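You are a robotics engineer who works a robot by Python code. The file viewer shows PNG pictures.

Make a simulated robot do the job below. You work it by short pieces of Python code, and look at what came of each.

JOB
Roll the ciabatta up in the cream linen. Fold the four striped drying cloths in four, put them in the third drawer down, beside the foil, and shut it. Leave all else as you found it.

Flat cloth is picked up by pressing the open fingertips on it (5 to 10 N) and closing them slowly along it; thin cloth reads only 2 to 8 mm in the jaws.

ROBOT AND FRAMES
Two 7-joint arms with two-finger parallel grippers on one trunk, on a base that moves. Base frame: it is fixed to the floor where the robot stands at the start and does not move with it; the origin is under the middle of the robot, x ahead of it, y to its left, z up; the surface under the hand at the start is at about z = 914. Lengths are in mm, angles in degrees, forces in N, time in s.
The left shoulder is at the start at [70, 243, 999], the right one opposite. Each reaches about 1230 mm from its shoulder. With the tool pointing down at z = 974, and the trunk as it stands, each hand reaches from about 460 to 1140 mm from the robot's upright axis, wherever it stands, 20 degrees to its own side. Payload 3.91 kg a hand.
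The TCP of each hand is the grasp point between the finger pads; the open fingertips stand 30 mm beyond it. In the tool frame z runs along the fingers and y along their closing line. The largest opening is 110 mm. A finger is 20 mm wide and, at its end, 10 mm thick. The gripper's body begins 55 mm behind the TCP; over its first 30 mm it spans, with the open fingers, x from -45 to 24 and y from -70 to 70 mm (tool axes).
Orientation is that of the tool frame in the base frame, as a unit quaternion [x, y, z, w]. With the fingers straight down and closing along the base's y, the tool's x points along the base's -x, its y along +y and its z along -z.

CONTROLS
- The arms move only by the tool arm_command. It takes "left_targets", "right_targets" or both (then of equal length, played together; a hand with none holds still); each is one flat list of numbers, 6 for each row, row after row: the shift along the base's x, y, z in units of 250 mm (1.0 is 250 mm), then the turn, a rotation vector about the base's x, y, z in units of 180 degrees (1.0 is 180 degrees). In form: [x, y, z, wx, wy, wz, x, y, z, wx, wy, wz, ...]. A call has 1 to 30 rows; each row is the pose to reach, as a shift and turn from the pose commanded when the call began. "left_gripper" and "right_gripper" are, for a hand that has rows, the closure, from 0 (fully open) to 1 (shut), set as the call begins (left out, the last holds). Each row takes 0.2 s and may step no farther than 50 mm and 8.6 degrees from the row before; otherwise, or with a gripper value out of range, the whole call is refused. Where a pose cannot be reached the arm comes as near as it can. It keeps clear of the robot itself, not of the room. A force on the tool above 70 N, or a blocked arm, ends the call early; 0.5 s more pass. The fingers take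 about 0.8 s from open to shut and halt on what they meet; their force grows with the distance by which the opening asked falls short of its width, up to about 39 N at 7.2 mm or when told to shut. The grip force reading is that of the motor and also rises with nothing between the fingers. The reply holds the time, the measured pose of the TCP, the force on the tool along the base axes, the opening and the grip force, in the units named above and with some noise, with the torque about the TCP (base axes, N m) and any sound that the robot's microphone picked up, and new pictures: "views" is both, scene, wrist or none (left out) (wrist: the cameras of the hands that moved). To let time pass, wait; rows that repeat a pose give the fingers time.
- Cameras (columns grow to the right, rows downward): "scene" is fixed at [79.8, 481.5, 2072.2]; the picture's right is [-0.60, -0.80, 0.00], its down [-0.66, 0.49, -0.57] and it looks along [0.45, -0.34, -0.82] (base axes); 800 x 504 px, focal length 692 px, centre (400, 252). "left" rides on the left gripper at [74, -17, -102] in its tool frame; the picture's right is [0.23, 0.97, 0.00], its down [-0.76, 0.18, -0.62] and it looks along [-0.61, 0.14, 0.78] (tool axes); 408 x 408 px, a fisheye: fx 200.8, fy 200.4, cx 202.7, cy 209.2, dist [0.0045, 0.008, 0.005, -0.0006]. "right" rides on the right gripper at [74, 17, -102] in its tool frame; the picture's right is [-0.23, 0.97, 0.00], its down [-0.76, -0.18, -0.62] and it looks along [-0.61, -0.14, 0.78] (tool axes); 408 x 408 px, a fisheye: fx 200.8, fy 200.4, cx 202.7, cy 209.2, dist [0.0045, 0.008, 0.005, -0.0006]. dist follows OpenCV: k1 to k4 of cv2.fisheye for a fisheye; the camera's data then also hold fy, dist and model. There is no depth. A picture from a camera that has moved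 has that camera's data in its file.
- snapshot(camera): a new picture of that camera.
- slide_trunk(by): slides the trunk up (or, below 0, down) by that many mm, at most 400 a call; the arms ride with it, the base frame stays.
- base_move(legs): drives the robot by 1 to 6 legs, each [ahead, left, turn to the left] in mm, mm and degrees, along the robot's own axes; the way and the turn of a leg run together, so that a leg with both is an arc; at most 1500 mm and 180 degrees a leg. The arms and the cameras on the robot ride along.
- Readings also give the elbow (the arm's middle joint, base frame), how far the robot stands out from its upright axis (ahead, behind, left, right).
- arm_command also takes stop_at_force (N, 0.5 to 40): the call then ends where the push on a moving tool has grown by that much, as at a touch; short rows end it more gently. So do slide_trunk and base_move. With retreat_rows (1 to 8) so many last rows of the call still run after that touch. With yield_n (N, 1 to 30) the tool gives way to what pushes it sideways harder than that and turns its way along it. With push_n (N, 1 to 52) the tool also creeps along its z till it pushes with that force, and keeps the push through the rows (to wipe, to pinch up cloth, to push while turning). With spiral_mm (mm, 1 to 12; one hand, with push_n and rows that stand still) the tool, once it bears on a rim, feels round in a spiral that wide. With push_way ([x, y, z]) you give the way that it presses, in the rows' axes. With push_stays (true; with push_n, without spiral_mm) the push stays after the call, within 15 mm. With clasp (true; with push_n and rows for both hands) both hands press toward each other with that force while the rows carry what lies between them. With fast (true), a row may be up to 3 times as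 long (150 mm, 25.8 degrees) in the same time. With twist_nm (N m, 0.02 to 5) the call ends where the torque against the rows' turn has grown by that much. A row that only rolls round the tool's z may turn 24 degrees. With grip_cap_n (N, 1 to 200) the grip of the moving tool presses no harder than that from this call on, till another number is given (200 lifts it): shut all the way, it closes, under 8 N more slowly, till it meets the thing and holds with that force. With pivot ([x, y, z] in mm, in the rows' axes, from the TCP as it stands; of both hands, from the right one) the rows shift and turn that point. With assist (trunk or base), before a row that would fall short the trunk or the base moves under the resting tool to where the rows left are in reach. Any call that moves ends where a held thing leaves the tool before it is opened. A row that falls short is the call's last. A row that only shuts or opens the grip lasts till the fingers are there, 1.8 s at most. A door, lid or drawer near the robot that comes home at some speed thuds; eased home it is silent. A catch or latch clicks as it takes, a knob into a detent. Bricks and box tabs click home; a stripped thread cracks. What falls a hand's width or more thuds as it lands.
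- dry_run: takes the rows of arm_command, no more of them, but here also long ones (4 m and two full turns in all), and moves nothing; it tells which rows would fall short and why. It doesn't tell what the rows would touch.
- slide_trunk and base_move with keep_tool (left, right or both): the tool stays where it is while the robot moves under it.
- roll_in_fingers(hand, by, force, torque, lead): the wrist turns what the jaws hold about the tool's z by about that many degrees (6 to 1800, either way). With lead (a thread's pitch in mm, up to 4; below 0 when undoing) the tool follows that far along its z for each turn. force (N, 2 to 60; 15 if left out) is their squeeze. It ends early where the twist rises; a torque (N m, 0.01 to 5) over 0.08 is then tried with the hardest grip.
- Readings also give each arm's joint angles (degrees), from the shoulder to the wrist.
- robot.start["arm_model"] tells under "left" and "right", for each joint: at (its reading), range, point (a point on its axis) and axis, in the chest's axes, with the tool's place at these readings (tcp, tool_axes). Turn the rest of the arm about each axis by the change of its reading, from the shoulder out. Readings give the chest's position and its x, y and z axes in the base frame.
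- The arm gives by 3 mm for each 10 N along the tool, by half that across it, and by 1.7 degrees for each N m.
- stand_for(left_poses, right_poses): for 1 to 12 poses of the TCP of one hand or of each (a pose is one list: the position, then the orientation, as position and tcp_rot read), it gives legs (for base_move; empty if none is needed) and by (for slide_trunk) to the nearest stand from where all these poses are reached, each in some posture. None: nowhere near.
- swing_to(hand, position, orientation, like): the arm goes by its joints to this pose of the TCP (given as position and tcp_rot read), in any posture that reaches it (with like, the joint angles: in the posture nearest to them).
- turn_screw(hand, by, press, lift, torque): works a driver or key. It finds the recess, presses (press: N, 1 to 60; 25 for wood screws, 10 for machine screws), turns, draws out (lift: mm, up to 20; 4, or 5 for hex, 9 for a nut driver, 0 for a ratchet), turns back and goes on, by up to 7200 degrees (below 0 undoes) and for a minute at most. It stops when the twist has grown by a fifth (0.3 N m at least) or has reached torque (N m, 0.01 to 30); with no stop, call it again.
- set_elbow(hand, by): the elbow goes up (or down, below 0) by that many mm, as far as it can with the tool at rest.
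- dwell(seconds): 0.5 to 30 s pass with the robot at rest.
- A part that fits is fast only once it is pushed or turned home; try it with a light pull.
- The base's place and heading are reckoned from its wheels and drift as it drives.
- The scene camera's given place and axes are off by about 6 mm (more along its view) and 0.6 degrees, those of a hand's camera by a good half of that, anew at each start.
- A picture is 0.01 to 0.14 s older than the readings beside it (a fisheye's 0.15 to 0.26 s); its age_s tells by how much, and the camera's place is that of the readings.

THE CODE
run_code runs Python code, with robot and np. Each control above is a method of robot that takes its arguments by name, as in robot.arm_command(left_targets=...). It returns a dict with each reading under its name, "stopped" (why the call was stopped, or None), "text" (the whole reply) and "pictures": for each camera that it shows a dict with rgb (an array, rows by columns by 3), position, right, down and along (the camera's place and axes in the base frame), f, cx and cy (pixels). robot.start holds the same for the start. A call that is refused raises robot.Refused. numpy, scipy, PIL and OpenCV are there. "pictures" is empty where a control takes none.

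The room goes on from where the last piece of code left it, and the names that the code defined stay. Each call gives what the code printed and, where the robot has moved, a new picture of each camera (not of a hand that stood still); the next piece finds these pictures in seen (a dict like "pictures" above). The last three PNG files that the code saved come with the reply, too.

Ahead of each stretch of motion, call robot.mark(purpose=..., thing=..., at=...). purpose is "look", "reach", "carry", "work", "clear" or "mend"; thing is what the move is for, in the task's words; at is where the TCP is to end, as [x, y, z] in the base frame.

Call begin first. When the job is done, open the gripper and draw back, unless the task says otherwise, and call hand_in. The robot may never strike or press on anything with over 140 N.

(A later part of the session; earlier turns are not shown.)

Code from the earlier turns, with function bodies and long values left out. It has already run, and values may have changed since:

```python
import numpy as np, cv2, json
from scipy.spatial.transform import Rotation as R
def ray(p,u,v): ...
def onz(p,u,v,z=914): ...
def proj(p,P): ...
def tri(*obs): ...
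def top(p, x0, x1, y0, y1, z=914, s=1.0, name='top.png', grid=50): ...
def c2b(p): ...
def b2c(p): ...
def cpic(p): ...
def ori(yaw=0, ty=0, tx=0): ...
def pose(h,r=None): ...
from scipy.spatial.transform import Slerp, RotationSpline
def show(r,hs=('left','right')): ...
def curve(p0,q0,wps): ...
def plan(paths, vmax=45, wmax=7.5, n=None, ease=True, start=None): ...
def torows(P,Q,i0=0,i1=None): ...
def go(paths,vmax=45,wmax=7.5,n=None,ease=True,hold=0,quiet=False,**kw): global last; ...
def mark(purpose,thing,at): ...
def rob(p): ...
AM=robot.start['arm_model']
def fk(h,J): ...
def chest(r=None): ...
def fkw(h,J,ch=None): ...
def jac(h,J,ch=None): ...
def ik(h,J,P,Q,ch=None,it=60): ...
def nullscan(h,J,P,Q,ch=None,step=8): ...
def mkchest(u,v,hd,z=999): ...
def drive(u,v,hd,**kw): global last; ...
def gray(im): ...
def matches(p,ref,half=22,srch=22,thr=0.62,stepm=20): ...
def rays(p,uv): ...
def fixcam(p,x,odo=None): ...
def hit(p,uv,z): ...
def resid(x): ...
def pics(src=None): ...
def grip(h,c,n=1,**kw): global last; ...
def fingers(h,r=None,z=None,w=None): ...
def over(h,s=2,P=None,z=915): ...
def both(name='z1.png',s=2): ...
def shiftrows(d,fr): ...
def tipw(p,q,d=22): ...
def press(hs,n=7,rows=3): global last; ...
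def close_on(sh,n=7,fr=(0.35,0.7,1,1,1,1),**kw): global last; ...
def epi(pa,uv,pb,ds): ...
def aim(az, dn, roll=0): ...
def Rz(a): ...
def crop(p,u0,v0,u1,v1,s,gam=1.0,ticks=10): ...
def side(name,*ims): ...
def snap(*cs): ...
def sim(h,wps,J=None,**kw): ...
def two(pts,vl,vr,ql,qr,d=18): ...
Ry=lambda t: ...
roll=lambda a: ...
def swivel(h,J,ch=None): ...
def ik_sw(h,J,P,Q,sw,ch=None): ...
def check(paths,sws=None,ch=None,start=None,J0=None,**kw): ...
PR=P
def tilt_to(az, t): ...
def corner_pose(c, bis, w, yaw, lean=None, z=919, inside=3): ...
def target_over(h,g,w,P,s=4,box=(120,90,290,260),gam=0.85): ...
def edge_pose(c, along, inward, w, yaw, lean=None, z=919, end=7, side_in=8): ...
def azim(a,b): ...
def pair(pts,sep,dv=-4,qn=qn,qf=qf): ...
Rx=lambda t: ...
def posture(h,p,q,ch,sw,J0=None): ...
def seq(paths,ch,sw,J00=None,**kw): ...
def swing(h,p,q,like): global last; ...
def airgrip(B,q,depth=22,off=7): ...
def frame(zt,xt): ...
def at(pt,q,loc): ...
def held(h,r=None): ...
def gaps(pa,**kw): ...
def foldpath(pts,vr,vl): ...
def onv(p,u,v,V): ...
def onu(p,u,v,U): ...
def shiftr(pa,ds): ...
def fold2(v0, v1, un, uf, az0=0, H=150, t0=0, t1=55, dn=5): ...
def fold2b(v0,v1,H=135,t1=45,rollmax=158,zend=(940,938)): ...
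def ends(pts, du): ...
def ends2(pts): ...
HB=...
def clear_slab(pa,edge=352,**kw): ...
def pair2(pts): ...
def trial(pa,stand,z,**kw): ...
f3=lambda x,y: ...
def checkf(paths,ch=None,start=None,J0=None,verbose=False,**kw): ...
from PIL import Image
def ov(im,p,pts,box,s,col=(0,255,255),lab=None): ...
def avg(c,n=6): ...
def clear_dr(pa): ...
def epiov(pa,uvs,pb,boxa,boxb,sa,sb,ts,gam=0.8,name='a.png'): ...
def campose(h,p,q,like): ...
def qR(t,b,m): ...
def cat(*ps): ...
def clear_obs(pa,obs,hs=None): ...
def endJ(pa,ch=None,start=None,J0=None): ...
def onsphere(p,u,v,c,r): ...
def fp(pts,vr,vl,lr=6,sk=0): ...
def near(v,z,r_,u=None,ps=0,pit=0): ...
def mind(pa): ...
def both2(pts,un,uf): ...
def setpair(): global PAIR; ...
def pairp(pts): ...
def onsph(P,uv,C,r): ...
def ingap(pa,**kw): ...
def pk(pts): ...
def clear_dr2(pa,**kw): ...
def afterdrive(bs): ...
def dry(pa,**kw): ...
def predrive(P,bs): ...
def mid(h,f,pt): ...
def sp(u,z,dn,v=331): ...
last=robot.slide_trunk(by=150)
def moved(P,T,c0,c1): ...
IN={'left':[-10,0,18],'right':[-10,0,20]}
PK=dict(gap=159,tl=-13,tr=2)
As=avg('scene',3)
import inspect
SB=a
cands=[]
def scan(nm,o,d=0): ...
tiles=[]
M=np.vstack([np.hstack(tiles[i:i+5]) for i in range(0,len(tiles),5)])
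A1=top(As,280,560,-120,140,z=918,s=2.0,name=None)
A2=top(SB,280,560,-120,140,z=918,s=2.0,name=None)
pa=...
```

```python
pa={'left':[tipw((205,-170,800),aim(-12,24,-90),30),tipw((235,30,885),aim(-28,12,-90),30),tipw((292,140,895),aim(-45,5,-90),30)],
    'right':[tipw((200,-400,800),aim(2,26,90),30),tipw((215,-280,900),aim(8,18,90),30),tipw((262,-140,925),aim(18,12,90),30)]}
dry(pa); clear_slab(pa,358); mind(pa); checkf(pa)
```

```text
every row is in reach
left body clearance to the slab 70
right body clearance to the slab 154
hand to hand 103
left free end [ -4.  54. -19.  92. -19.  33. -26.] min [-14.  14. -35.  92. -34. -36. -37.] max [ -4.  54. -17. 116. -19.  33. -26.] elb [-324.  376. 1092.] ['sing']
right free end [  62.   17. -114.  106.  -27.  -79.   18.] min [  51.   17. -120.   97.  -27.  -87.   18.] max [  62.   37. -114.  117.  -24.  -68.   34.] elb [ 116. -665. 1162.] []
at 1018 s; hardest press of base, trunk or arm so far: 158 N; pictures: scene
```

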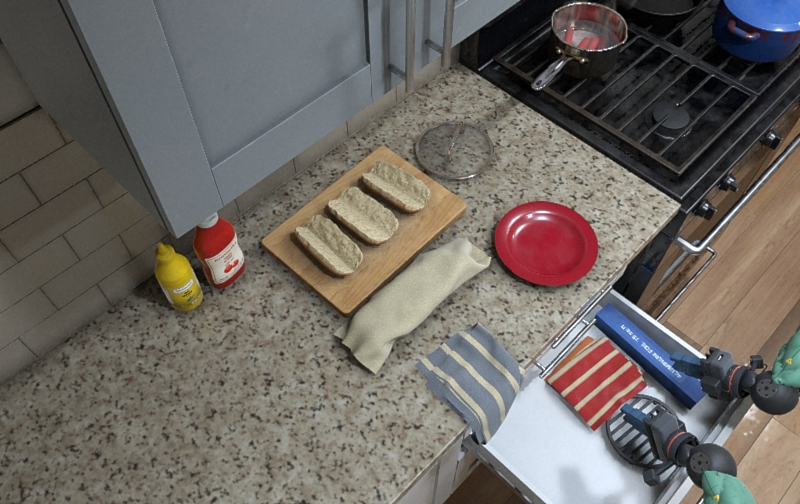

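```python
mark('reach','striped drying cloth (blue)',pa['left'][-1][0])
go(pa,left_gripper=1-44/110,right_gripper=1-50/110)
L1=avg('left',6); R1=avg('right',6)
Image.fromarray(crop(L1,100,60,340,300,4)).save('c1.png')
Image.fromarray(crop(R1,80,60,320,300,4)).save('c2.png')
```

```text
left [272.  162.1 896.8] z [ 0.7  -0.71 -0.09] y [ 0.07 -0.06  1.  ] F [ 1.8 -2.7  2. ] w 43.5 g 0.1 elb [-329.  380. 1095.] J [ -5.  55. -18.  93. -19.  33. -26.]
right [ 234.9 -148.6  930.3] z [ 0.93  0.3  -0.21] y [-0.2  -0.07 -0.98] F [-0.2 -0.1  0.2] w 50.2 g 0.0 elb [ 116. -668. 1163.] J [  62.   17. -114.  107.  -28.  -80.   18.]
t 1021.7 stopped None base [-411. -298.] -0.4 chest z 1418.9
   left joints allow a turn about the tool's z of: [180.0, -240.0] | right joints allow a turn about the tool's z of: [230.0, -220.0] | hardest press of base, trunk or arm so far: 158 N | stops so far: 3
at 1022 s; hardest press of base, trunk or arm so far: 158 N; pictures: scene, right, left, c1.png, c2.png
```

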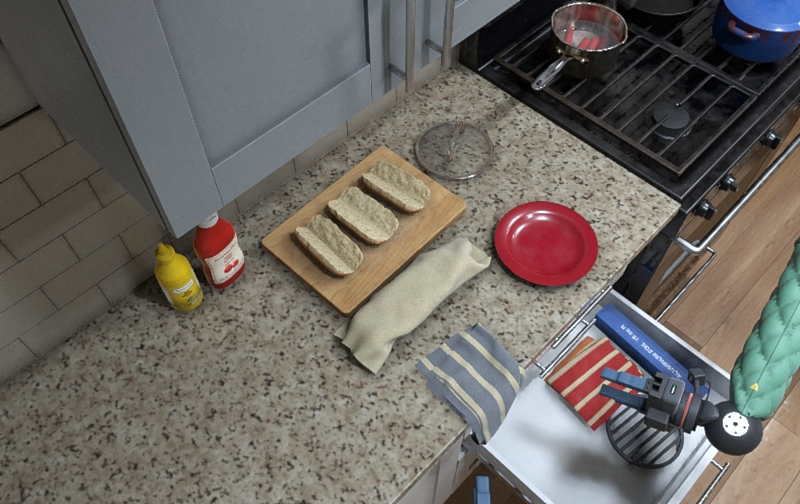

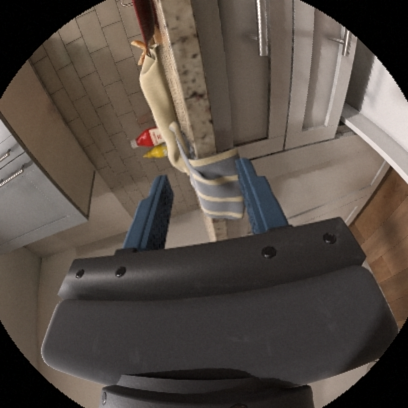

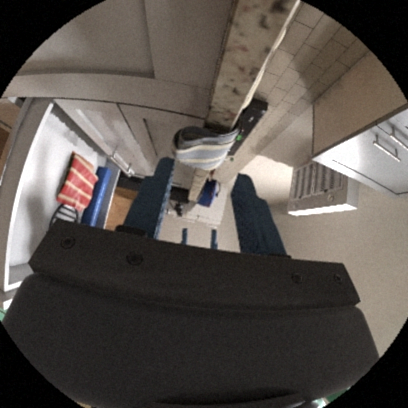

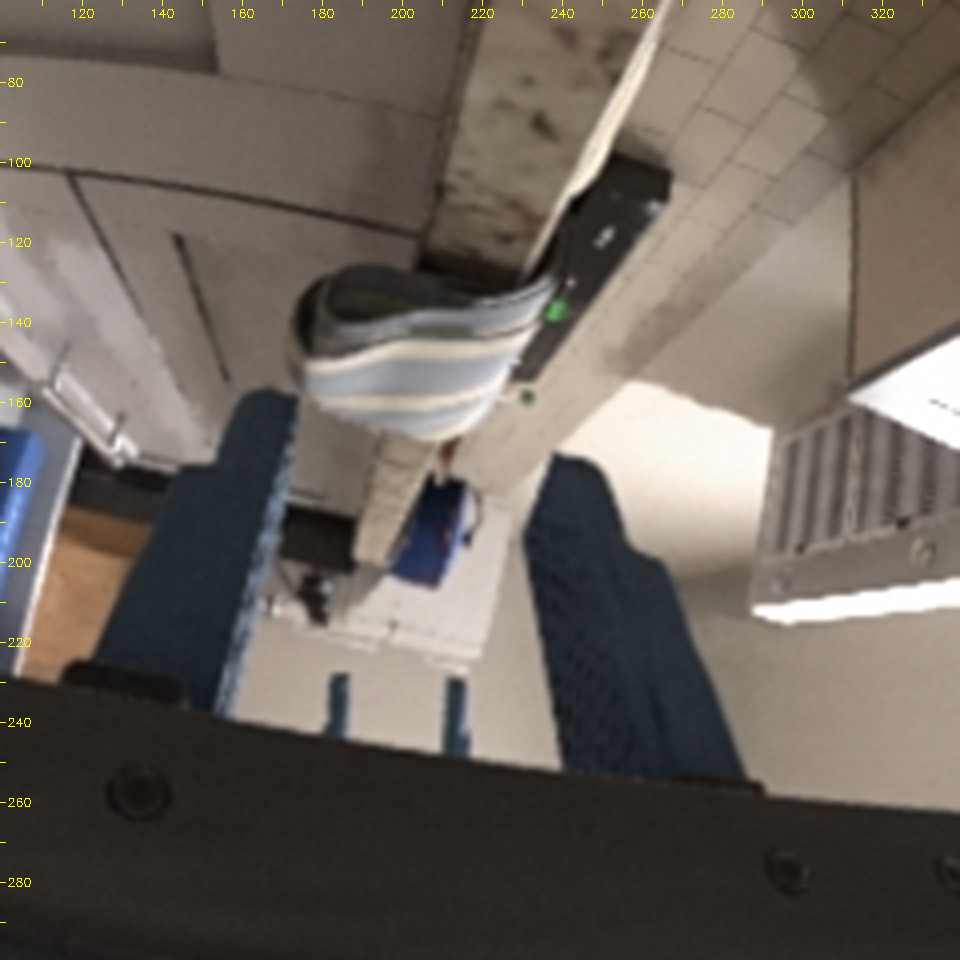

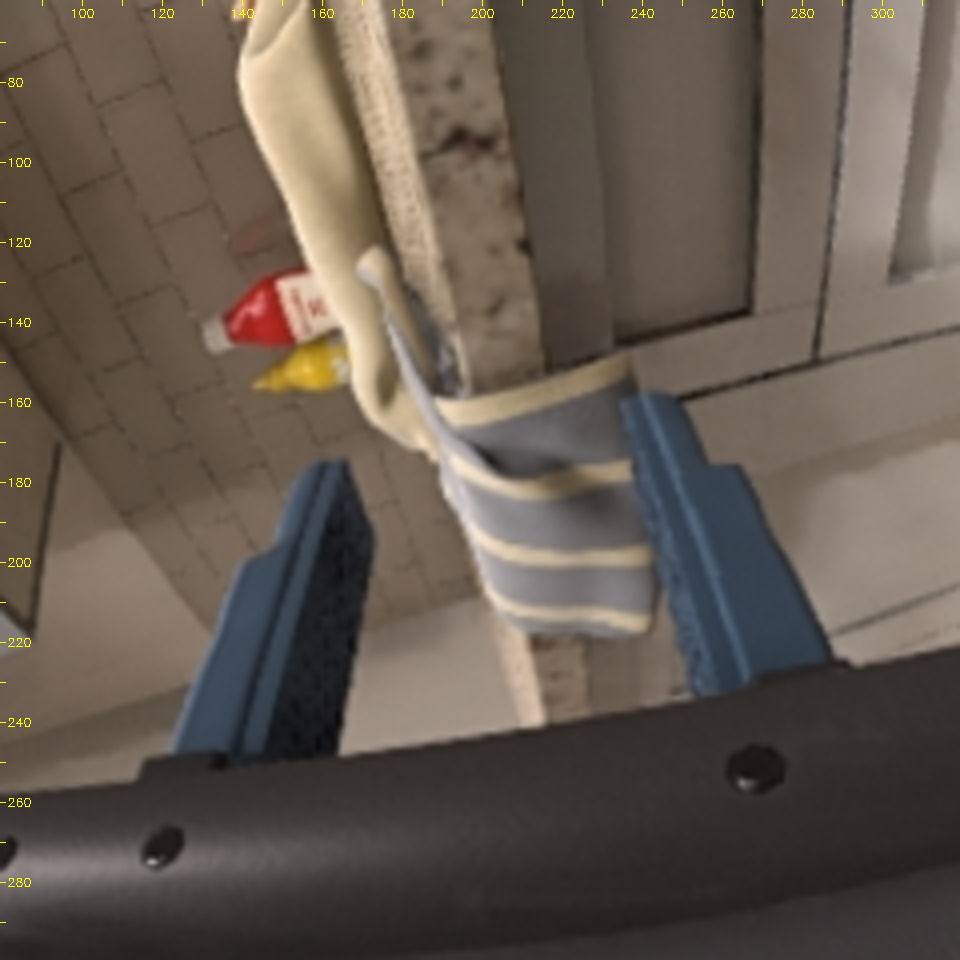

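```python
L1=avg('left',16); R1=avg('right',10)
def rot90(im,k): return np.ascontiguousarray(np.rot90(im,k))
Image.fromarray(crop(L1,160,110,250,180,11,gam=0.55,ticks=5)).save('c1.png')
Image.fromarray(crop(R1,160,110,255,225,8,gam=0.8,ticks=5)).save('c2.png')
```

```text
at 1022 s; hardest press of base, trunk or arm so far: 158 N; pictures: c1.png, c2.png
```

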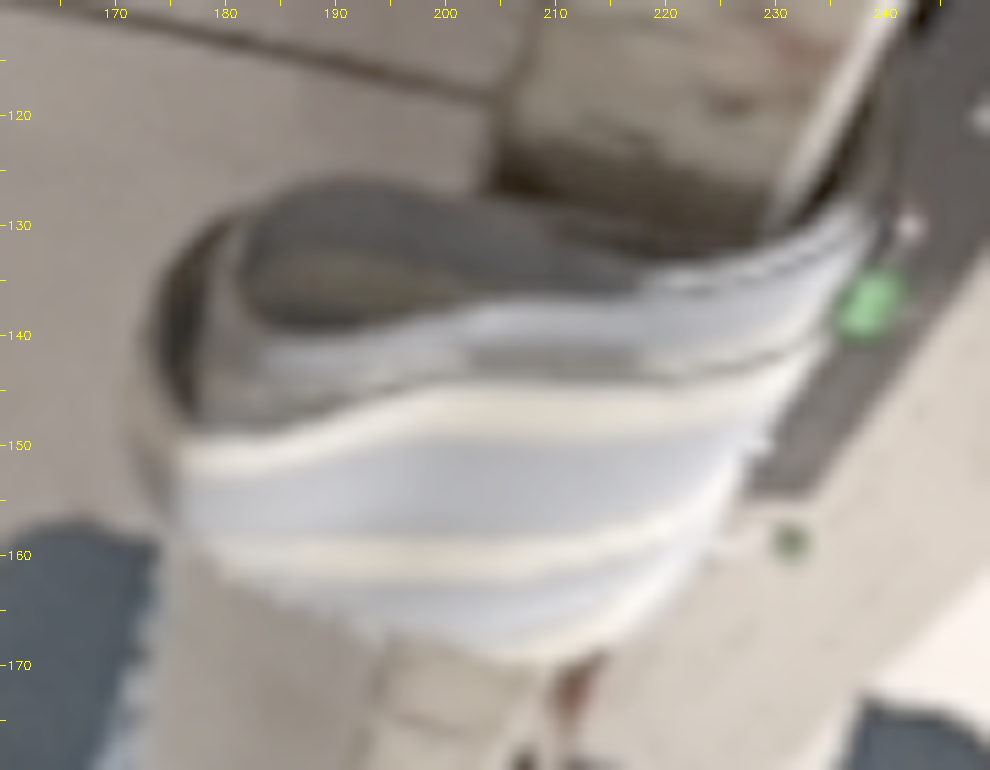

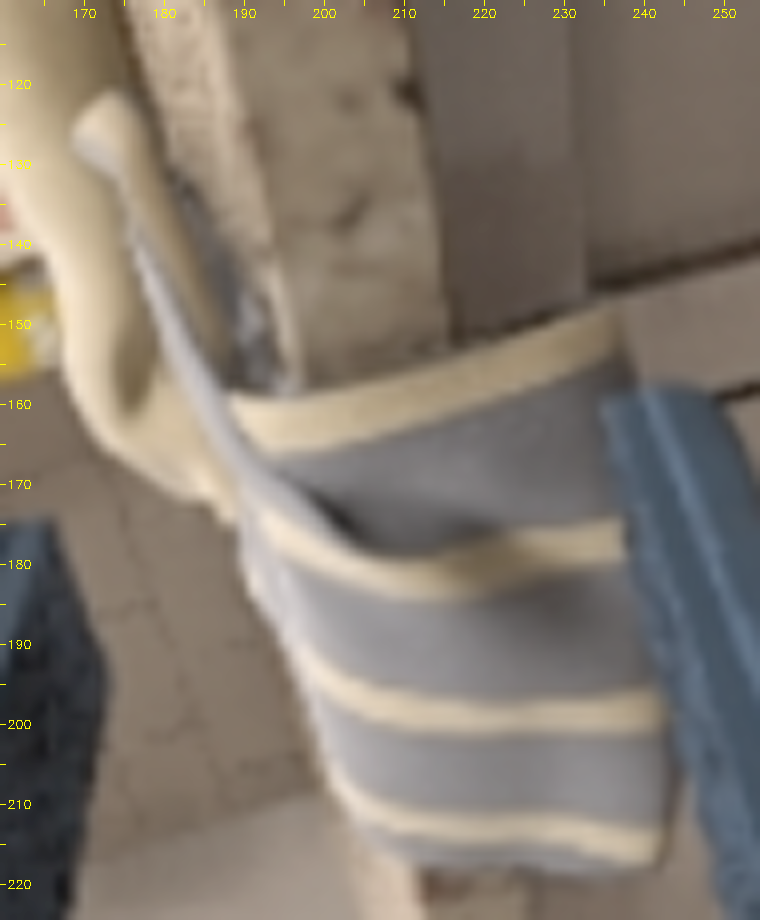

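```python
SB=avg('scene',8)
print('cams',np.round(L1['position']),np.round(R1['position']))
for px in [(181,70),(188,115),(195,150),(207,225)]: print('R top edge',px,onz(R1,*px,914))
for px in [(204,70),(210,115),(215,150)]: print('R bottom edge',px,onz(R1,*px,886))
for U in (360,365,370,375,380):
    print(U,[np.round(onu(L1,*px,U)).tolist() for px in [(216,70),(254,80),(208,110),(237,116)]])
# loop end, hem corner
print(tri((L1,181,134),(SB,480,444)), tri((L1,176,150),(SB,487,443)), tri((L1,176,150),(R1,242,217)),tri((SB,487,443),(R1,242,217)))
print('first fold corner',tri((R1,237,148),(SB,524,376)))
# drawer front corner (top drawer, lower left) and door
Image.fromarray(crop(L1,60,20,300,200,4,gam=0.7)).save('c1.png')
Image.fromarray(crop(R1,160,0,400,200,4,gam=0.7)).save('c2.png')
```

```text
cams [254. 280. 891.] [ 157. -251.  934.]
R top edge (181, 70) [ 316.6 -206.8  914. ]
R top edge (188, 115) [ 344.4 -150.1  914. ]
R top edge (195, 150) [360.1 -89.8 914. ]
R top edge (207, 225) [638.8 580.4 914. ]
R bottom edge (204, 70) [ 360.6 -189.   886. ]
R bottom edge (210, 115) [ 367.5 -129.8  886. ]
R bottom edge (215, 150) [369.9 -72.  886. ]
360 [[360.0, 179.0, 886.0], [360.0, 180.0, 912.0], [360.0, 128.0, 887.0], [360.0, 131.0, 913.0]]
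365 [[365.0, 174.0, 885.0], [365.0, 176.0, 913.0], [365.0, 121.0, 886.0], [365.0, 124.0, 914.0]]
370 [[370.0, 170.0, 885.0], [370.0, 171.0, 914.0], [370.0, 114.0, 886.0], [370.0, 117.0, 915.0]]
375 [[375.0, 165.0, 885.0], [375.0, 166.0, 915.0], [375.0, 107.0, 886.0], [375.0, 110.0, 916.0]]
380 [[380.0, 160.0, 885.0], [380.0, 161.0, 916.0], [380.0, 99.0, 886.0], [380.0, 103.0, 917.0]]
(array([344. ,  83.7, 864.7]), [6.9, 6.9]) (array([333.6,  70.9, 862.6]), [3.3, 3.3]) (array([336.7,  70.6, 861.1]), [1.4, 1.4]) (array([332.6,  67.9, 860.1]), [1.9, 1.9])
first fold corner (array([364.1, -75.2, 858.6]), [4.6, 4.6])
at 1022 s; hardest press of base, trunk or arm so far: 158 N; pictures: c1.png, c2.png
```

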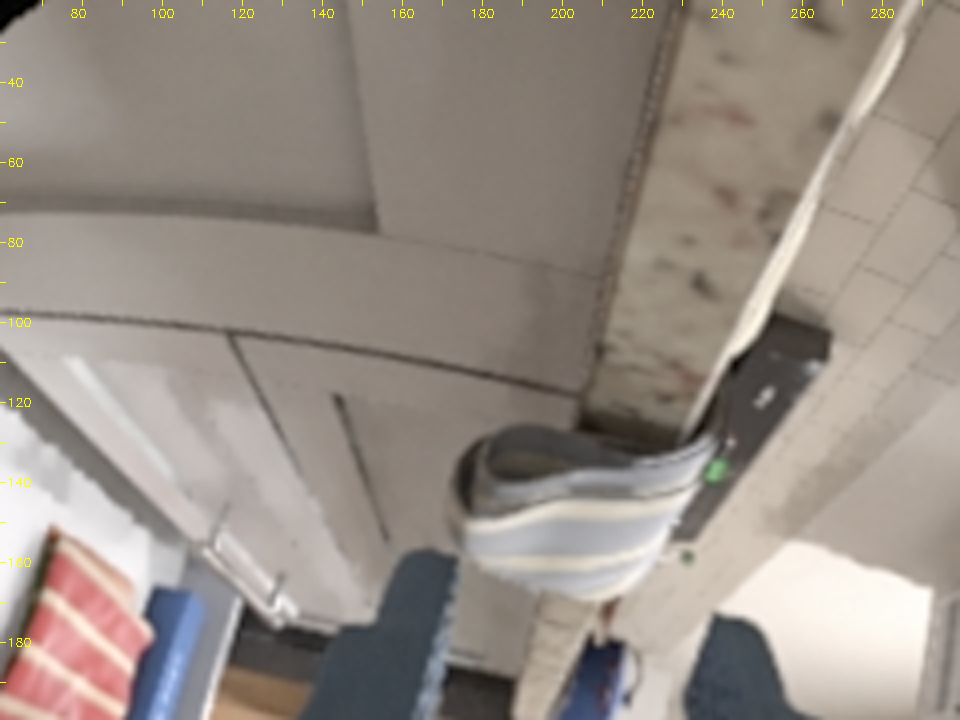

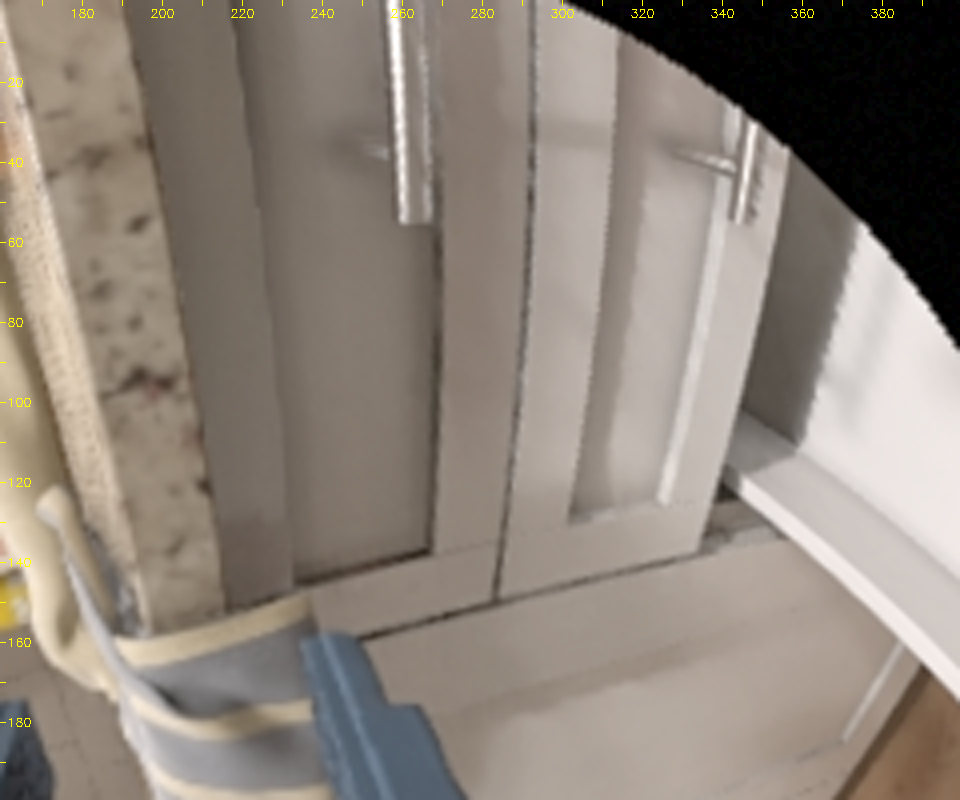

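```python
print('front',tri((L1,117.5,103),(R1,284,149)), tri((L1,144,119),(R1,267,137)))
def onv(p,u,v,V):
    o,d=ray(p,u,v); return np.round(o+d*(V-o[1])/d[1],1)
for V in (80,90,100):
    print(V,[onv(L1,*px,V)[[0,2]].tolist() for px in [(181,134),(185,127),(192,126),(205,128),(186,140),(203,137),(220,136),(236,130)]])
for V in (68,78):
    print('outer',V,[onv(L1,*px,V)[[0,2]].tolist() for px in [(172,140),(176,149),(190,147),(200,144.5),(222,143.5),(179,129)]])
print(HB)
```

```text
front (array([420.9,  11.6, 734.2]), [2.8, 2.8]) (array([421.3, -28.3, 775.7]), [1.7, 1.7])
80 [[353.6, 863.8], [363.4, 865.7], [366.7, 872.9], [368.2, 887.5], [347.7, 871.0], [356.3, 888.0], [363.1, 905.9], [376.6, 922.2]]
90 [[348.6, 865.2], [357.9, 867.0], [361.1, 873.8], [362.5, 887.7], [343.0, 872.0], [351.2, 888.2], [357.6, 905.2], [370.5, 920.7]]
100 [[343.6, 866.5], [352.4, 868.2], [355.4, 874.7], [356.8, 887.9], [338.3, 873.0], [346.1, 888.3], [352.1, 904.5], [364.4, 919.1]]
outer 68 [[349.4, 854.2], [339.5, 861.7], [345.9, 876.5], [352.0, 886.7], [360.5, 911.1], [365.5, 858.1]]
outer 78 [[344.9, 855.9], [335.4, 863.1], [341.5, 877.2], [347.4, 886.9], [355.5, 910.2], [360.2, 859.6]]
[[ -45.  -70.  -55.]
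 [ -45.  -70.  -85.]
 [ -45.  -70. -120.]
 [ -45.  -35.  -55.]
 [ -45.  -35.  -85.]
 [ -45.  -35. -120.]
 [ -45.    0.  -55.]
 [ -45.    0.  -85.]
 [ -45.    0. -120.]
 [ -45.   35.  -55.]
 [ -45.   35.  -85.]
 [ -45.   35. -120.]
 [ -45.   70.  -55.]
 [ -45.   70.  -85.]
 [ -45.   70. -120.]
 [ -10.  -70.  -55.]
 [ -10.  -70.  -85.]
 [ -10.  -70. -120.]
 [ -10.  -35.  -55.]
 [ -10.  -35.  -85.]
 [ -10.  -35. -120.]
 [ -10.    0.  -55.]
 [ -10.    0.  -85.]
 [ -10.    0. -120.]
 [ -10.   35.  -55.]
 [ -10.   35.  -85.]
 [ -10.   35. -120.]
 [ -10.   70.  -55.]
 [ -10.   70.  -85.]
 [ -10.   70. -120.]
 [  24.  -70.  -55.]
 [  24.  -70.  -85.]
 [  24.  -70. -120.]
 [  24.  -35.  -55.]
 [  24.  -35.  -85.]
 [  24.  -35. -120.]
 [  24.    0.  -55.]
 [  24.    0.  -85.]
 [  24.    0. -120.]
 [  24.   35.  -55.]
 [  24.   35.  -85.]
 [  24.   35. -120.]
 [  24.   70.  -55.]
 [  24.   70.  -85.]
 [  24.   70. -120.]
 [  55.  -45.  -80.]
 [  55.  -45. -130.]
 [  55.   45.  -80.]
 [  55.   45. -130.]
 [ 100.  -45.  -80.]
 [ 100.  -45. -130.]
 [ 100.   45.  -80.]
 [ 100.   45. -130.]]
at 1022 s; hardest press of base, trunk or arm so far: 158 N; pictures: none, as the robot has not moved
```

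```python
print(np.array(AM['left']['range']).T); print(np.array(AM['right']['range']).T)
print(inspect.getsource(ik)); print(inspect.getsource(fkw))
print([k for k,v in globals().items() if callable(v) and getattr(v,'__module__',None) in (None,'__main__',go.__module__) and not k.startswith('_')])
```

```text
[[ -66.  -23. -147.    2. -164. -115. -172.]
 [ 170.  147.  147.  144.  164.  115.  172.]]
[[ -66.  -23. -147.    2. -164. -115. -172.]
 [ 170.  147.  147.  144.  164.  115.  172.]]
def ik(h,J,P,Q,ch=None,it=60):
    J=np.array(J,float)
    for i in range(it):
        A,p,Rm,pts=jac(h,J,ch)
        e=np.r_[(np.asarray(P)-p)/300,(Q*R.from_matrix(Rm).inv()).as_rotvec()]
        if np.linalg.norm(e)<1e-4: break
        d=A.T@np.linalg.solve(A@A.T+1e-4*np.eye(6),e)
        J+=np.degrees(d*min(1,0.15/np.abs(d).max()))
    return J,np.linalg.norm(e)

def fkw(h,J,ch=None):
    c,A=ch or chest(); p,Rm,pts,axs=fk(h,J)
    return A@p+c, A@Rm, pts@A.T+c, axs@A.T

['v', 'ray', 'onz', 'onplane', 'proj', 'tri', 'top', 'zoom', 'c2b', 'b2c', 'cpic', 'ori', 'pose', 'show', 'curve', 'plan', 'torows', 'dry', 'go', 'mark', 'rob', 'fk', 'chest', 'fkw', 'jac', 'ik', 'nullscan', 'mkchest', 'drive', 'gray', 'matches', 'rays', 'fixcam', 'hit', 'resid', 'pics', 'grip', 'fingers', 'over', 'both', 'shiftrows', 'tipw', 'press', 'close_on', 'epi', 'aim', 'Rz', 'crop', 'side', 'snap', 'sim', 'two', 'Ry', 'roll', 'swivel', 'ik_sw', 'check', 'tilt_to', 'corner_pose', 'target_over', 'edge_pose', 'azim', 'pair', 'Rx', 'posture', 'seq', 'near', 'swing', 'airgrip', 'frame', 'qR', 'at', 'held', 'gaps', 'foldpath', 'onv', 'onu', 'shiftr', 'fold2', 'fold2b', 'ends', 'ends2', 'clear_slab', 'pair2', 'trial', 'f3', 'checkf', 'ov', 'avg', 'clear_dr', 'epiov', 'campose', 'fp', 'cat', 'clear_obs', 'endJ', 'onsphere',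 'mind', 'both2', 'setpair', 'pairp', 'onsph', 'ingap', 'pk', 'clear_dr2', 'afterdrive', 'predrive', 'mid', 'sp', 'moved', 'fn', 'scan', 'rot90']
at 1022 s; hardest press of base, trunk or arm so far: 158 N; pictures: none, as the robot has not moved
```

```python
Jn=np.array(last['left_joint angles'],float)
T=np.array([352,53,872.])
for az in(-55,-70):
  for dn in(-15,0,15):
    for ro in (135,):
        p,q=tipw(T,aim(az,dn,ro),30)
        J,e=ik('left',Jn+[0,0,0,0,0,0,225],p,q); 
        print(az,dn,ro,np.round(J),round(e,4),np.round(fkw('left',J)[2][3]))
```

```text
-55 -15 135 [  5.  25.  -3.  74. -42.  63. 116.] 0.0 [-254.  179.  934.]
-55 0 135 [  4.  34. -10.  82. -49.  51. 125.] 0.0 [-265.  248.  971.]
-55 15 135 [  7.  45. -21.  88. -58.  40. 139.] 0.0 [-250.  322. 1033.]
-70 -15 135 [ 12.  28.  -9.  66. -41.  78. 118.] 0.0 [-198.  202.  959.]
-70 0 135 [ 12.  36. -15.  73. -48.  68. 124.] 0.0 [-210.  257.  990.]
-70 15 135 [ 14.  43. -23.  80. -56.  59. 133.] 0.0 [-207.  311. 1035.]
at 1022 s; hardest press of base, trunk or arm so far: 158 N; pictures: none, as the robot has not moved
```

```python
def box(xs,ys,zs): return np.array([[x,y,z] for x in xs for y in ys for z in zs],float)
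HBD=np.vstack([box(np.linspace(-45,24,8),np.linspace(-70,70,15),(-55,-70,-85,-120)),box(np.linspace(55,100,6),np.linspace(-45,45,10),(-80,-105,-130))])
def clear_edge(pa,w,edge=365,front=414,h='left',start=None,**kw):
    Ps,Qs=plan(pa,start=start,**kw)[h]; F=np.vstack([box((-10,0,10),(s*w/2,s*(w/2+10)),(30,20,10)) for s in(1,-1)]+[box((-11,0,11),(s*w/2,s*(w/2+20)),(0,-25,-55)) for s in(1,-1)])
    def d(X):
        a=np.hypot(np.maximum(0,edge-X[:,0]),np.maximum(0,np.maximum(X[:,2]-914,886-X[:,2]))); b=np.where(X[:,2]<900,front-X[:,0],999)
        return min(a.min(),b.min())
    print('body',np.round([d(p+q.apply(HBD)) for p,q in zip(Ps,Qs)]).astype(int),'\nfingers',np.round([d(p+q.apply(F)) for p,q in zip(Ps,Qs)]).astype(int))
PK['lroll']=90
def pk(pts):
    out={'left':[],'right':[]}
    for u,v,z,pit,*r in pts:
        yw=r[0] if r else 0; ro=r[1] if len(r)>1 else 0; g=(r[2] if len(r)>2 else PK['gap'])/2
        T=Rz(yw)*Ry(pit)*Rx(ro); C=np.array([u,v,z],float)
        out['left'].append(at(C+T.apply([-10,g,0]),T*aim(PK['tl'],0,PK['lroll']),IN['left']))
        out['right'].append(at(C+T.apply([-10,-g,0]),T*aim(PK['tr'],0,90),IN['right']))
    return out
IN['left']=[10,0,18]
pre=[tipw((325,138,882),aim(-54,2,-48),30),tipw((352,122,875),aim(-58,0,-25),30)]
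ins=[tipw((357,47,875),aim(-58,0,-25),30)]
lift=[tipw((331,50,893),aim(-56,0,-42),30),tipw((330,50,935),aim(-52,0,-70),30),tipw((352,48,995),aim(-50,3,-112),30),tipw((390,42,1060),aim(-50,6,-150),30),tipw((415,25,1135),aim(-46,10,-178),30),tipw((430,-110,1245),aim(-26,10,-180),30),tipw((435,-300,1285),aim(-12,10,-180),30)]
rest=pk([(440,-320,1205,2,-8,62),(430,-340,1200,8,-8,30),(400,-355,1190,15,-8,0),(312,-360,1100,20,-5),(285,-353,890,18,0),(296,-351,735,10,0),(388,-357,636,1,5),(356,-357,607,8,4),(313,-357,584,22,2),(281,-357,556,33,0)])
checkf({'left':pre+ins+lift+rest['left']},verbose=True)
clear_edge({'left':pre+ins},60,vmax=15,wmax=6)
clear_edge({'left':lift[:5]},5,start={'left':ins[-1]},vmax=15,wmax=6)
```

```text
left free end [  7.  13. -45.  72. -47. -28. 171.] min [  -4.   10.  -76.   57. -101.  -70.  -80.] max [ 68.  69. -14. 125.   3.  57. 222.] elb [-249.   46.  893.] ['J7', 'sing']
[[  -4   54  -20   92  -19   33  -26 -321  383 1090  139  297  913]
 [  -3   51  -18   89  -24   38  -36 -314  366 1070  154  303  904]
 [   0   48  -16   85  -30   45  -50 -297  345 1048  178  311  894]
 [   4   44  -15   80  -36   52  -65 -273  322 1028  207  317  885]
 [   7   40  -14   76  -40   57  -80 -246  294 1008  236  304  875]
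 [   6   39  -17   83  -41   49  -72 -256  285  999  228  233  880]
 [   3   44  -19   88  -35   43  -55 -276  314 1021  203  230  904]
 [   3   48  -21   93  -30   36  -39 -278  341 1046  195  224  933]
 [   6   52  -26   96  -24   31  -22 -268  368 1078  197  220  962]
 [  10   57  -31   98  -19   27   -6 -248  391 1114  206  217  993]
 [  17   60  -38   99  -13   24   11 -224  409 1151  220  215 1027]
 [  26   64  -47  100   -9   21   30 -196  422 1190  240  211 1063]
 [  36   66  -57  102   -5   17   49 -172  433 1232  255  203 1109]
 [  52   69  -71  105   -2   10   70 -147  442 1288  264  183 1169]
 [  61   66  -76  115    1  -14   75 -110  430 1305  247   85 1241]
 [  65   56  -75  120    3  -41   75  -26  374 1286  233  -54 1293]
 [  68   39  -76  119    0  -63   76   75  263 1258  225 -211 1318]
 [  65   34  -73  117   -2  -69   82   93  223 1235  227 -252 1323]
 [  60   34  -66  116   -2  -67   95   77  222 1200  240 -235 1320]
 [  54   34  -60  116    0  -64  107   55  221 1162  242 -219 1311]
 [  48   32  -55  116    1  -61  119   29  212 1118  243 -207 1288]
 [  41   30  -49  117    0  -61  131   -2  193 1069  228 -206 1265]
 [  33   29  -47  121   -3  -63  140  -51  183 1021  181 -211 1224]
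 [  23   29  -49  124  -13  -64  144 -123  186  980  113 -223 1146]
 [  14   28  -50  118  -26  -56  152 -191  179  949   88 -228 1034]
 [   8   25  -49  107  -42  -46  163 -240  154  925   80 -231  913]
 [   5   20  -46   91  -68  -35  183 -269  105  904   84 -229  786]
 [  13   12  -50   66  -95  -40  214 -192   34  903  151 -248  673]
 [  10   11  -47   64  -89  -34  209 -217   22  895  124 -247  646]
 [   6   12  -44   71  -52  -27  174 -253   39  891  103 -237  672]]
body [77 76 71 63 54 46 39 32 26 20 18 16 14 12 13 12 11 10  9  9  9] 
fingers [64 63 63 59 54 48 43 37 32 27 22 19 18 16 14 14 14 14 14 14 14]
body [  9  12  19  24  23  22  21  21  21  21  21  21  22  23  25  28  31  35  39  43  50  58  68  81  95 110 124 138 143] 
fingers [  4   6  11  19  21  22  23  24  26  30  34  39  44  49  56  63  70  78  87  96 107 119 132 146 160 175 190 204 211]
at 1022 s; hardest press of base, trunk or arm so far: 158 N; pictures: none, as the robot has not moved
```

```python
J0=np.array([13,12,-50,66,-95,-40,214.])
def scan7(P,J0,ch=None):
    J,e=ik('left',J0,*P,ch); res=[]
    for sw in range(-80,81,20):
        Jk,e=ik_sw('left',J,*P,sw,ch); Jk,e=ik_sw('left',Jk,*P,sw,ch); res.append((sw,np.round(Jk).astype(int).tolist(),np.round(fkw('left',Jk,ch)[2][3]).astype(int).tolist()))
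    return res
for i in (5,6,8,9):
    print('pose',i)
    for r in scan7(rest['left'][i],J0): print('  ',r)
chain=pre+ins+lift+rest['left']
p0,q0=pose('left'); P=np.array([p0]+[c[0] for c in chain]); Q=R.concatenate([q0]+[c[1] for c in chain])
try: print(robot.dry_run(left_targets=torows(P,Q,0,len(P)-1))['text'][:900])
except Exception as e: print(e)
```

```text
pose 5
   (-80, [-4, 9, -30, 89, -78, -21, 179], [-338, 15, 880])
   (-60, [5, 19, -47, 89, -71, -35, 187], [-265, 104, 904])
   (-40, [17, 27, -67, 89, -64, -49, 195], [-173, 162, 947])
   (-20, [32, 30, -89, 89, -55, -61, 204], [-74, 184, 1006])
   (0, [47, 27, -111, 89, -45, -72, 214], [21, 165, 1074])
   (20, [60, 20, -131, 89, -34, -82, 226], [99, 109, 1141])
   (40, [69, 10, -148, 89, -21, -88, 239], [152, 23, 1199])
   (60, [75, -2, -163, 89, -8, -92, 253], [173, -83, 1243])
   (80, [77, -15, -178, 89, 7, -92, 267], [160, -197, 1266])
pose 6
   (-80, [9, 2, -31, 57, -127, -34, 229], [-221, -55, 890])
   (-60, [15, 9, -49, 57, -104, -43, 222], [-175, 1, 904])
   (-40, [23, 13, -68, 57, -86, -52, 221], [-117, 39, 932])
   (-20, [32, 15, -88, 57, -70, -62, 224], [-54, 53, 969])
   (0, [41, 14, -108, 57, -54, -71, 229], [6, 43, 1011])
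   (20, [50, 10, -128, 57, -39, -78, 236], [57, 8, 1053])
   (40, [56, 3, -146, 57, -23, -83, 244], [92, -47, 1090])
   (60, [60, -5, -164, 57, -6, -86, 254], [107, -115, 1117])
   (80, [61, -15, -182, 57, 10, -85, 264], [99, -187, 1132])
pose 8
   (-80, [2, 5, -31, 69, -79, -20, 187], [-284, -22, 880])
   (-60, [9, 13, -49, 69, -69, -32, 194], [-226, 47, 897])
   (-40, [19, 19, -69, 69, -60, -42, 202], [-152, 91, 929])
   (-20, [30, 21, -90, 69, -50, -52, 211], [-73, 107, 972])
   (0, [42, 19, -110, 69, -39, -60, 221], [2, 92, 1021])
   (20, [52, 14, -130, 69, -28, -67, 232], [66, 47, 1070])
   (40, [59, 5, -148, 69, -16, -71, 244], [108, -21, 1114])
   (60, [63, -5, -165, 69, -3, -73, 256], [126, -105, 1145])
   (80, [65, -15, -181, 69, 9, -72, 268], [116, -195, 1163])
pose 9
   (-80, [1, 6, -31, 72, -44, -21, 154], [-296, -12, 880])
   (-60, [8, 15, -49, 72, -46, -30, 174], [-237, 58, 897])
   (-40, [18, 20, -68, 72, -43, -38, 190], [-161, 105, 930])
   (-20, [30, 23, -89, 72, -38, -46, 203], [-78, 121, 975])
   (0, [42, 21, -110, 72, -30, -53, 217], [1, 106, 1025])
   (20, [52, 15, -130, 72, -22, -58, 230], [67, 60, 1075])
   (40, [60, 6, -148, 72, -13, -62, 243], [112, -12, 1120])
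   (60, [64, -4, -165, 72, -3, -64, 257], [131, -99, 1153])
   (80, [66, -15, -181, 72, 7, -63, 270], [121, -192, 1171])
left hand would fall short: row 15, 16, 17, 18, 19, 20 (row 15: the arm would meet the other arm; short by 106.0 mm and 4.0 degrees; another posture of the arm reaches the last pose; with assist the robot looks for a place from which the rows are in reach)
at 1022 s; hardest press of base, trunk or arm so far: 158 N; pictures: scene
```

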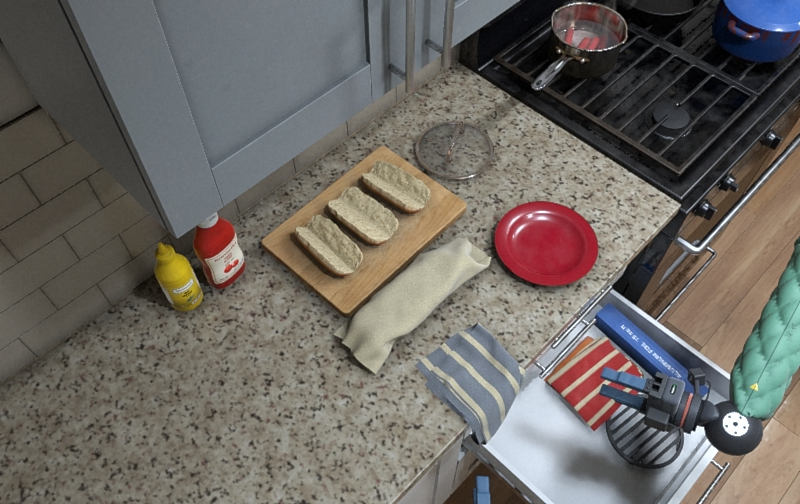

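```python
c0,A0=chest(); print(c0, fkw('left',Jn)[2][1])
for dz in (-150,-250,-350):
    ch=(c0+[0,0,dz],A0)
    for i in (6,9):
        print(dz,'pose',i)
        for r in scan7(rest['left'][i],np.array([13,12,-50,66,-60,-40,180.]),ch)[0:6]: print('  ',r)
```

```text
[-401.3814022  -290.09663901 1418.9       ] [-338.61359295  -47.91487422 1418.81849672]
-150 pose 6
   (-80, [4, 5, -30, 82, -95, -26, 193], [-267, -18, 732])
   (-60, [12, 15, -47, 82, -81, -39, 194], [-202, 66, 757])
   (-40, [23, 22, -66, 82, -70, -52, 199], [-122, 123, 802])
   (-20, [36, 25, -87, 82, -59, -65, 206], [-35, 147, 864])
   (0, [50, 24, -108, 82, -47, -76, 215], [48, 133, 935])
   (20, [62, 18, -128, 82, -34, -85, 225], [116, 85, 1005])
-150 pose 9
   (-80, [-2, 9, -30, 94, -23, -35, 132], [-328, 15, 731])
   (-60, [6, 20, -46, 94, -27, -42, 154], [-253, 108, 757])
   (-40, [19, 28, -66, 94, -28, -49, 172], [-160, 170, 806])
   (-20, [35, 31, -88, 94, -25, -56, 189], [-59, 195, 873])
   (0, [51, 29, -110, 94, -20, -62, 206], [37, 177, 949])
   (20, [64, 22, -130, 94, -14, -66, 222], [115, 121, 1024])
-250 pose 6
   (-80, [4, 6, -29, 95, -70, -27, 167], [-272, -8, 632])
   (-60, [12, 18, -45, 95, -66, -41, 177], [-200, 88, 663])
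   (-40, [25, 26, -64, 95, -59, -54, 186], [-113, 155, 720])
   (-20, [40, 30, -85, 95, -51, -67, 196], [-20, 184, 797])
   (0, [56, 28, -107, 95, -42, -78, 207], [67, 172, 884])
   (20, [70, 22, -127, 95, -30, -87, 220], [138, 119, 972])
-250 pose 9
   (-80, [-2, 9, -29, 106, -17, -46, 125], [-327, 21, 631])
   (-60, [7, 22, -45, 106, -20, -51, 146], [-246, 125, 663])
   (-40, [21, 31, -64, 106, -20, -57, 165], [-148, 196, 724])
   (-20, [38, 35, -86, 106, -18, -62, 183], [-44, 225, 805])
   (0, [57, 33, -109, 106, -14, -67, 200], [54, 209, 898])
   (20, [72, 25, -130, 106, -9, -70, 218], [134, 150, 991])
-350 pose 6
   (-80, [5, 6, -29, 105, -51, -32, 146], [-258, -7, 534])
   (-60, [14, 19, -43, 105, -53, -45, 162], [-184, 99, 571])
   (-40, [27, 28, -62, 105, -50, -57, 175], [-95, 174, 638])
   (-20, [44, 33, -83, 105, -44, -69, 188], [-3, 209, 730])
   (0, [62, 31, -106, 105, -36, -80, 201], [83, 200, 835])
   (20, [78, 25, -126, 105, -26, -88, 215], [151, 146, 940])
-350 pose 9
   (-80, [0, 9, -29, 115, -14, -57, 120], [-307, 17, 532])
   (-60, [10, 22, -43, 115, -14, -61, 140], [-225, 130, 570])
   (-40, [24, 32, -61, 115, -13, -65, 159], [-127, 209, 641])
   (-20, [43, 37, -84, 115, -10, -69, 177], [-25, 245, 738])
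   (0, [63, 35, -108, 115, -7, -71, 196], [70, 232, 849])
   (20, [80, 28, -128, 115, -3, -73, 214], [144, 173, 959])
at 1022 s; hardest press of base, trunk or arm so far: 158 N; pictures: none, as the robot has not moved
```

```python
PK['lroll']=102
rest=pk([(440,-320,1205,4,-8,62),(430,-340,1200,10,-8,30),(400,-355,1190,18,-8,0),(312,-360,1100,24,-5),(285,-353,890,28,0),(296,-351,735,30,0),(382,-357,636,28,3),(352,-357,612,29,3),(313,-357,586,31,2),(281,-357,558,34,0)])
for i in (4,5,6,7,8,9):
    print(i,scan7(rest['left'][i],np.array([13,12,-50,66,-60,-40,160.]))[0:2])
pr0=pose('right'); rw=tipw((274,-330,1108),aim(-6,0,180),30)
def lerp(a,b,t): return (a[0]*(1-t)+b[0]*t,Slerp([0,1],R.concatenate([a[1],b[1]]))(t))
chain={'left':pre+ins+lift+rest['left'],'right':[pr0]*5+[lerp(pr0,rw,t) for t in(.25,.5,.75,1)]+[rw]+rest['right']}
def drychain(chain):
    a={}
    for h,c in chain.items():
        p0,q0=pose(h); P=np.array([p0]+[x[0] for x in c]); Q=R.concatenate([q0]+[x[1] for x in c]); a[h+'_targets']=torows(P,Q,0,len(P)-1)
    print(robot.dry_run(**a)['text'][:900])
print(len(chain['left']),len(chain['right'])); drychain(chain)
```

```text
4 [(-80, [-2, 10, -29, 113, -18, -49, 111], [-320, 22, 882]), (-60, [8, 23, -43, 113, -20, -55, 131], [-238, 133, 918])]
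5 [(-80, [-2, 9, -29, 96, -24, -35, 119], [-324, 14, 881]), (-60, [7, 20, -45, 96, -28, -42, 141], [-250, 111, 908])]
6 [(-80, [7, 4, -28, 73, -42, -24, 138], [-241, -33, 886]), (-60, [14, 13, -46, 73, -43, -32, 157], [-185, 43, 907])]
7 [(-80, [5, 5, -30, 73, -45, -24, 142], [-259, -26, 883]), (-60, [12, 13, -47, 73, -46, -32, 161], [-201, 48, 903])]
8 [(-80, [3, 6, -31, 73, -45, -23, 143], [-282, -17, 881]), (-60, [10, 14, -48, 73, -46, -32, 161], [-223, 55, 899])]
9 [(-80, [1, 6, -31, 73, -40, -22, 138], [-297, -13, 880]), (-60, [8, 15, -49, 73, -43, -30, 159], [-236, 59, 897])]
20 20
every row is in reach
at 1022 s; hardest press of base, trunk or arm so far: 158 N; pictures: scene
```

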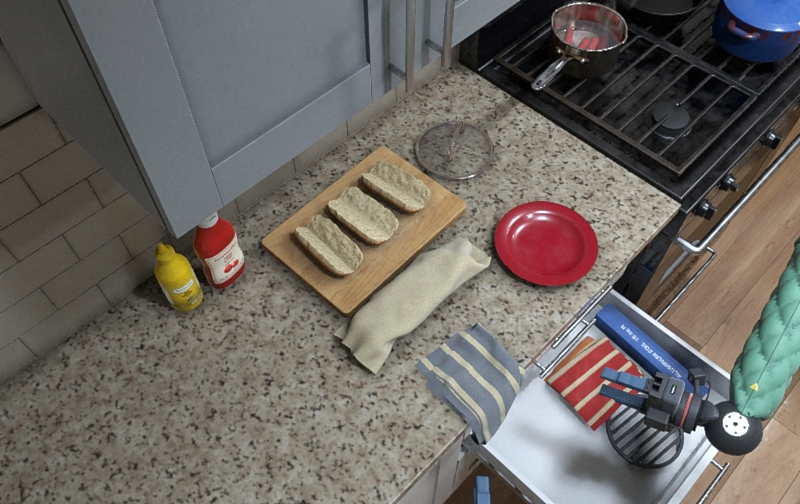

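```python
mark('reach','striped drying cloth (blue)',ins[-1][0])
go({'left':pre},vmax=20,wmax=7.5,left_gripper=1-58/110,stop_at_force=8)
L2=avg('left',10)
im=crop(L2,110,70,310,250,5,gam=0.65)
def ovp(im,p,pts,u0,v0,s,col=(255,0,0)):
    for P in pts:
        x,y=proj(p,P); cv2.circle(im,(int((x-u0+.5)*s),int((y-v0+.5)*s)),3,col,-1)
p,q=ins[-1]
ovp(im,L2,p+q.apply(box((-10,10),(-29,0,29),(30,10,-10))),110,70,5)
ovp(im,L2,[(349,88,865),(358,88,867),(343,88,872),(349,68,854),(339,68,862)],110,70,5,(0,255,0))
Image.fromarray(im).save('c1.png')
```

```text
left [335.7 147.4 874.6] z [ 0.53 -0.85  0.  ] y [-0.77 -0.48  0.42] F [ 2.1 -3.1  2.3] w 57.6 g 0.0 elb [-255.  293. 1012.] J [  6.  41. -13.  77. -40.  57. -80.]
t 1025.6 stopped None base [-411. -298.] -0.4 chest z 1418.9
   left joints allow a turn about the tool's z of: [100.0, -290.0] | hardest press of base, trunk or arm so far: 158 N | stops so far: 3
at 1026 s; hardest press of base, trunk or arm so far: 158 N; pictures: scene, left, c1.png
```

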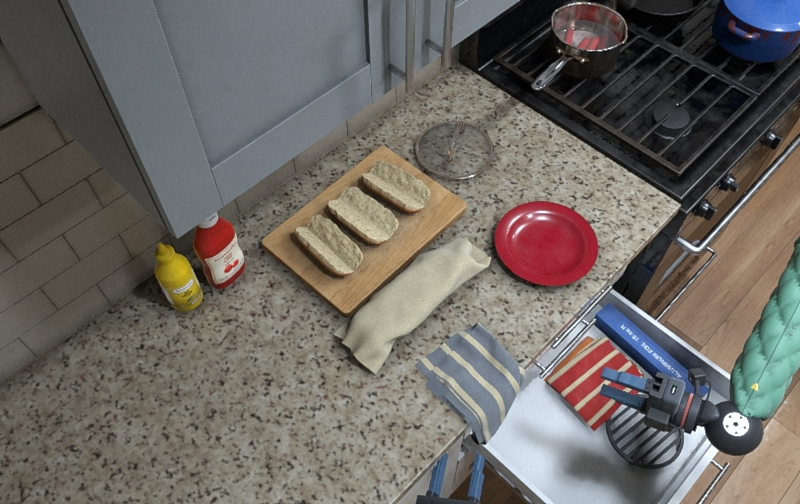

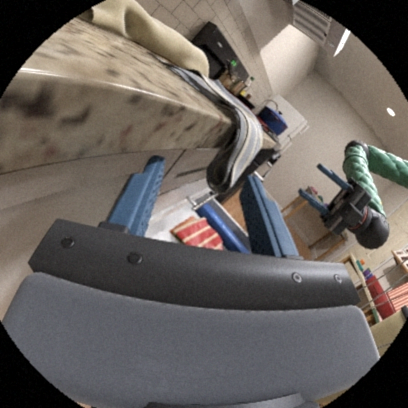

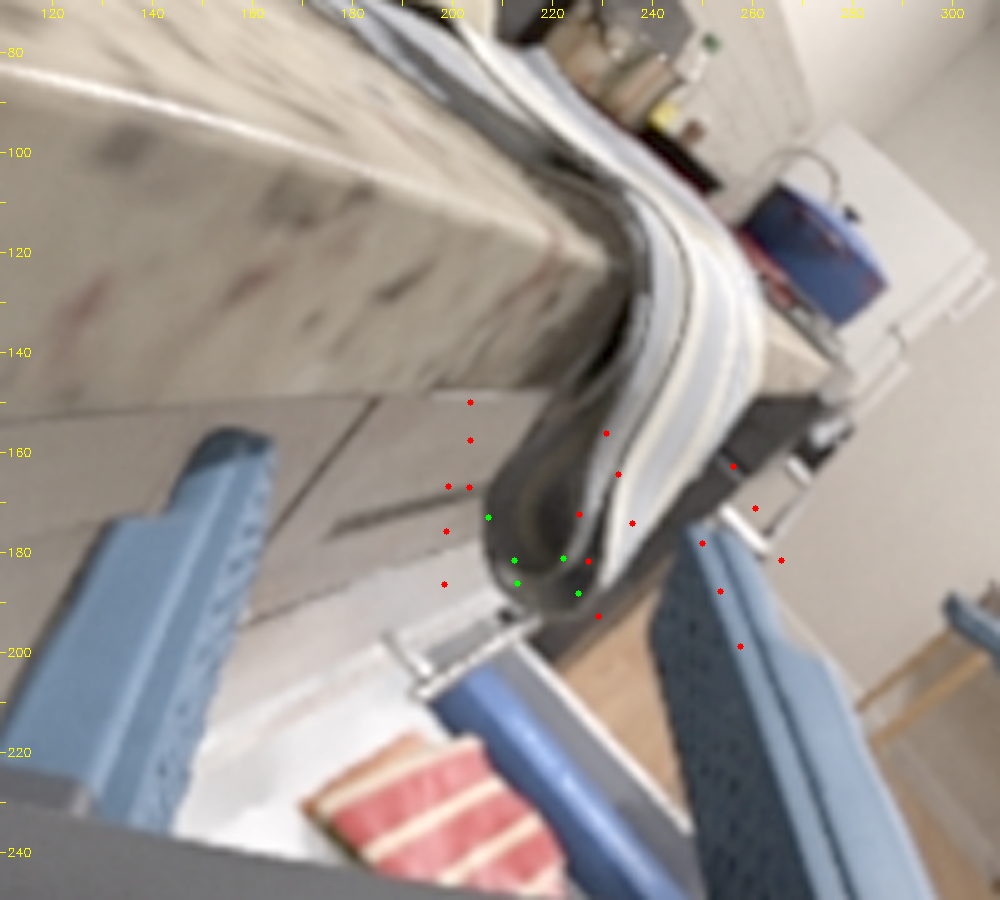

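```python
print(tri((L1,181,134),(L2,217,186)),tri((L1,186,140),(L2,226,176)),tri((L1,177,149),(L2,229,186)))
ins=[tipw((357,85,875),aim(-58,0,-25),30),tipw((354,49,876),aim(-58,0,-25),30)]
go({'left':ins},vmax=12,stop_at_force=6,hold=1)
L3=avg('left',8); R3=avg('right',6)
side('c1.png',crop(L3,120,80,290,250,3,gam=0.7),crop(R3,175,150,275,250,5,gam=0.8))
```

```text
(array([343.1,  98.2, 867.8]), [1.9, 1.9]) (array([346.6,  78.9, 872.8]), [2.4, 2.4]) (array([339.2,  66.2, 864.2]), [1.9, 1.9])
left [338.1  74.9 876.7] z [ 0.53 -0.85  0.  ] y [-0.77 -0.48  0.42] F [ 2.1 -3.   2.6] w 57.6 g 0.0 elb [-254.  275.  997.] J [  6.  39. -16.  82. -42.  52. -79.]
t 1028.9 stopped None base [-411. -298.] -0.4 chest z 1418.9
   left joints allow a turn about the tool's z of: [100.0, -300.0] | hardest press of base, trunk or arm so far: 158 N | stops so far: 3
at 1029 s; hardest press of base, trunk or arm so far: 158 N; pictures: scene, left, c1.png
```

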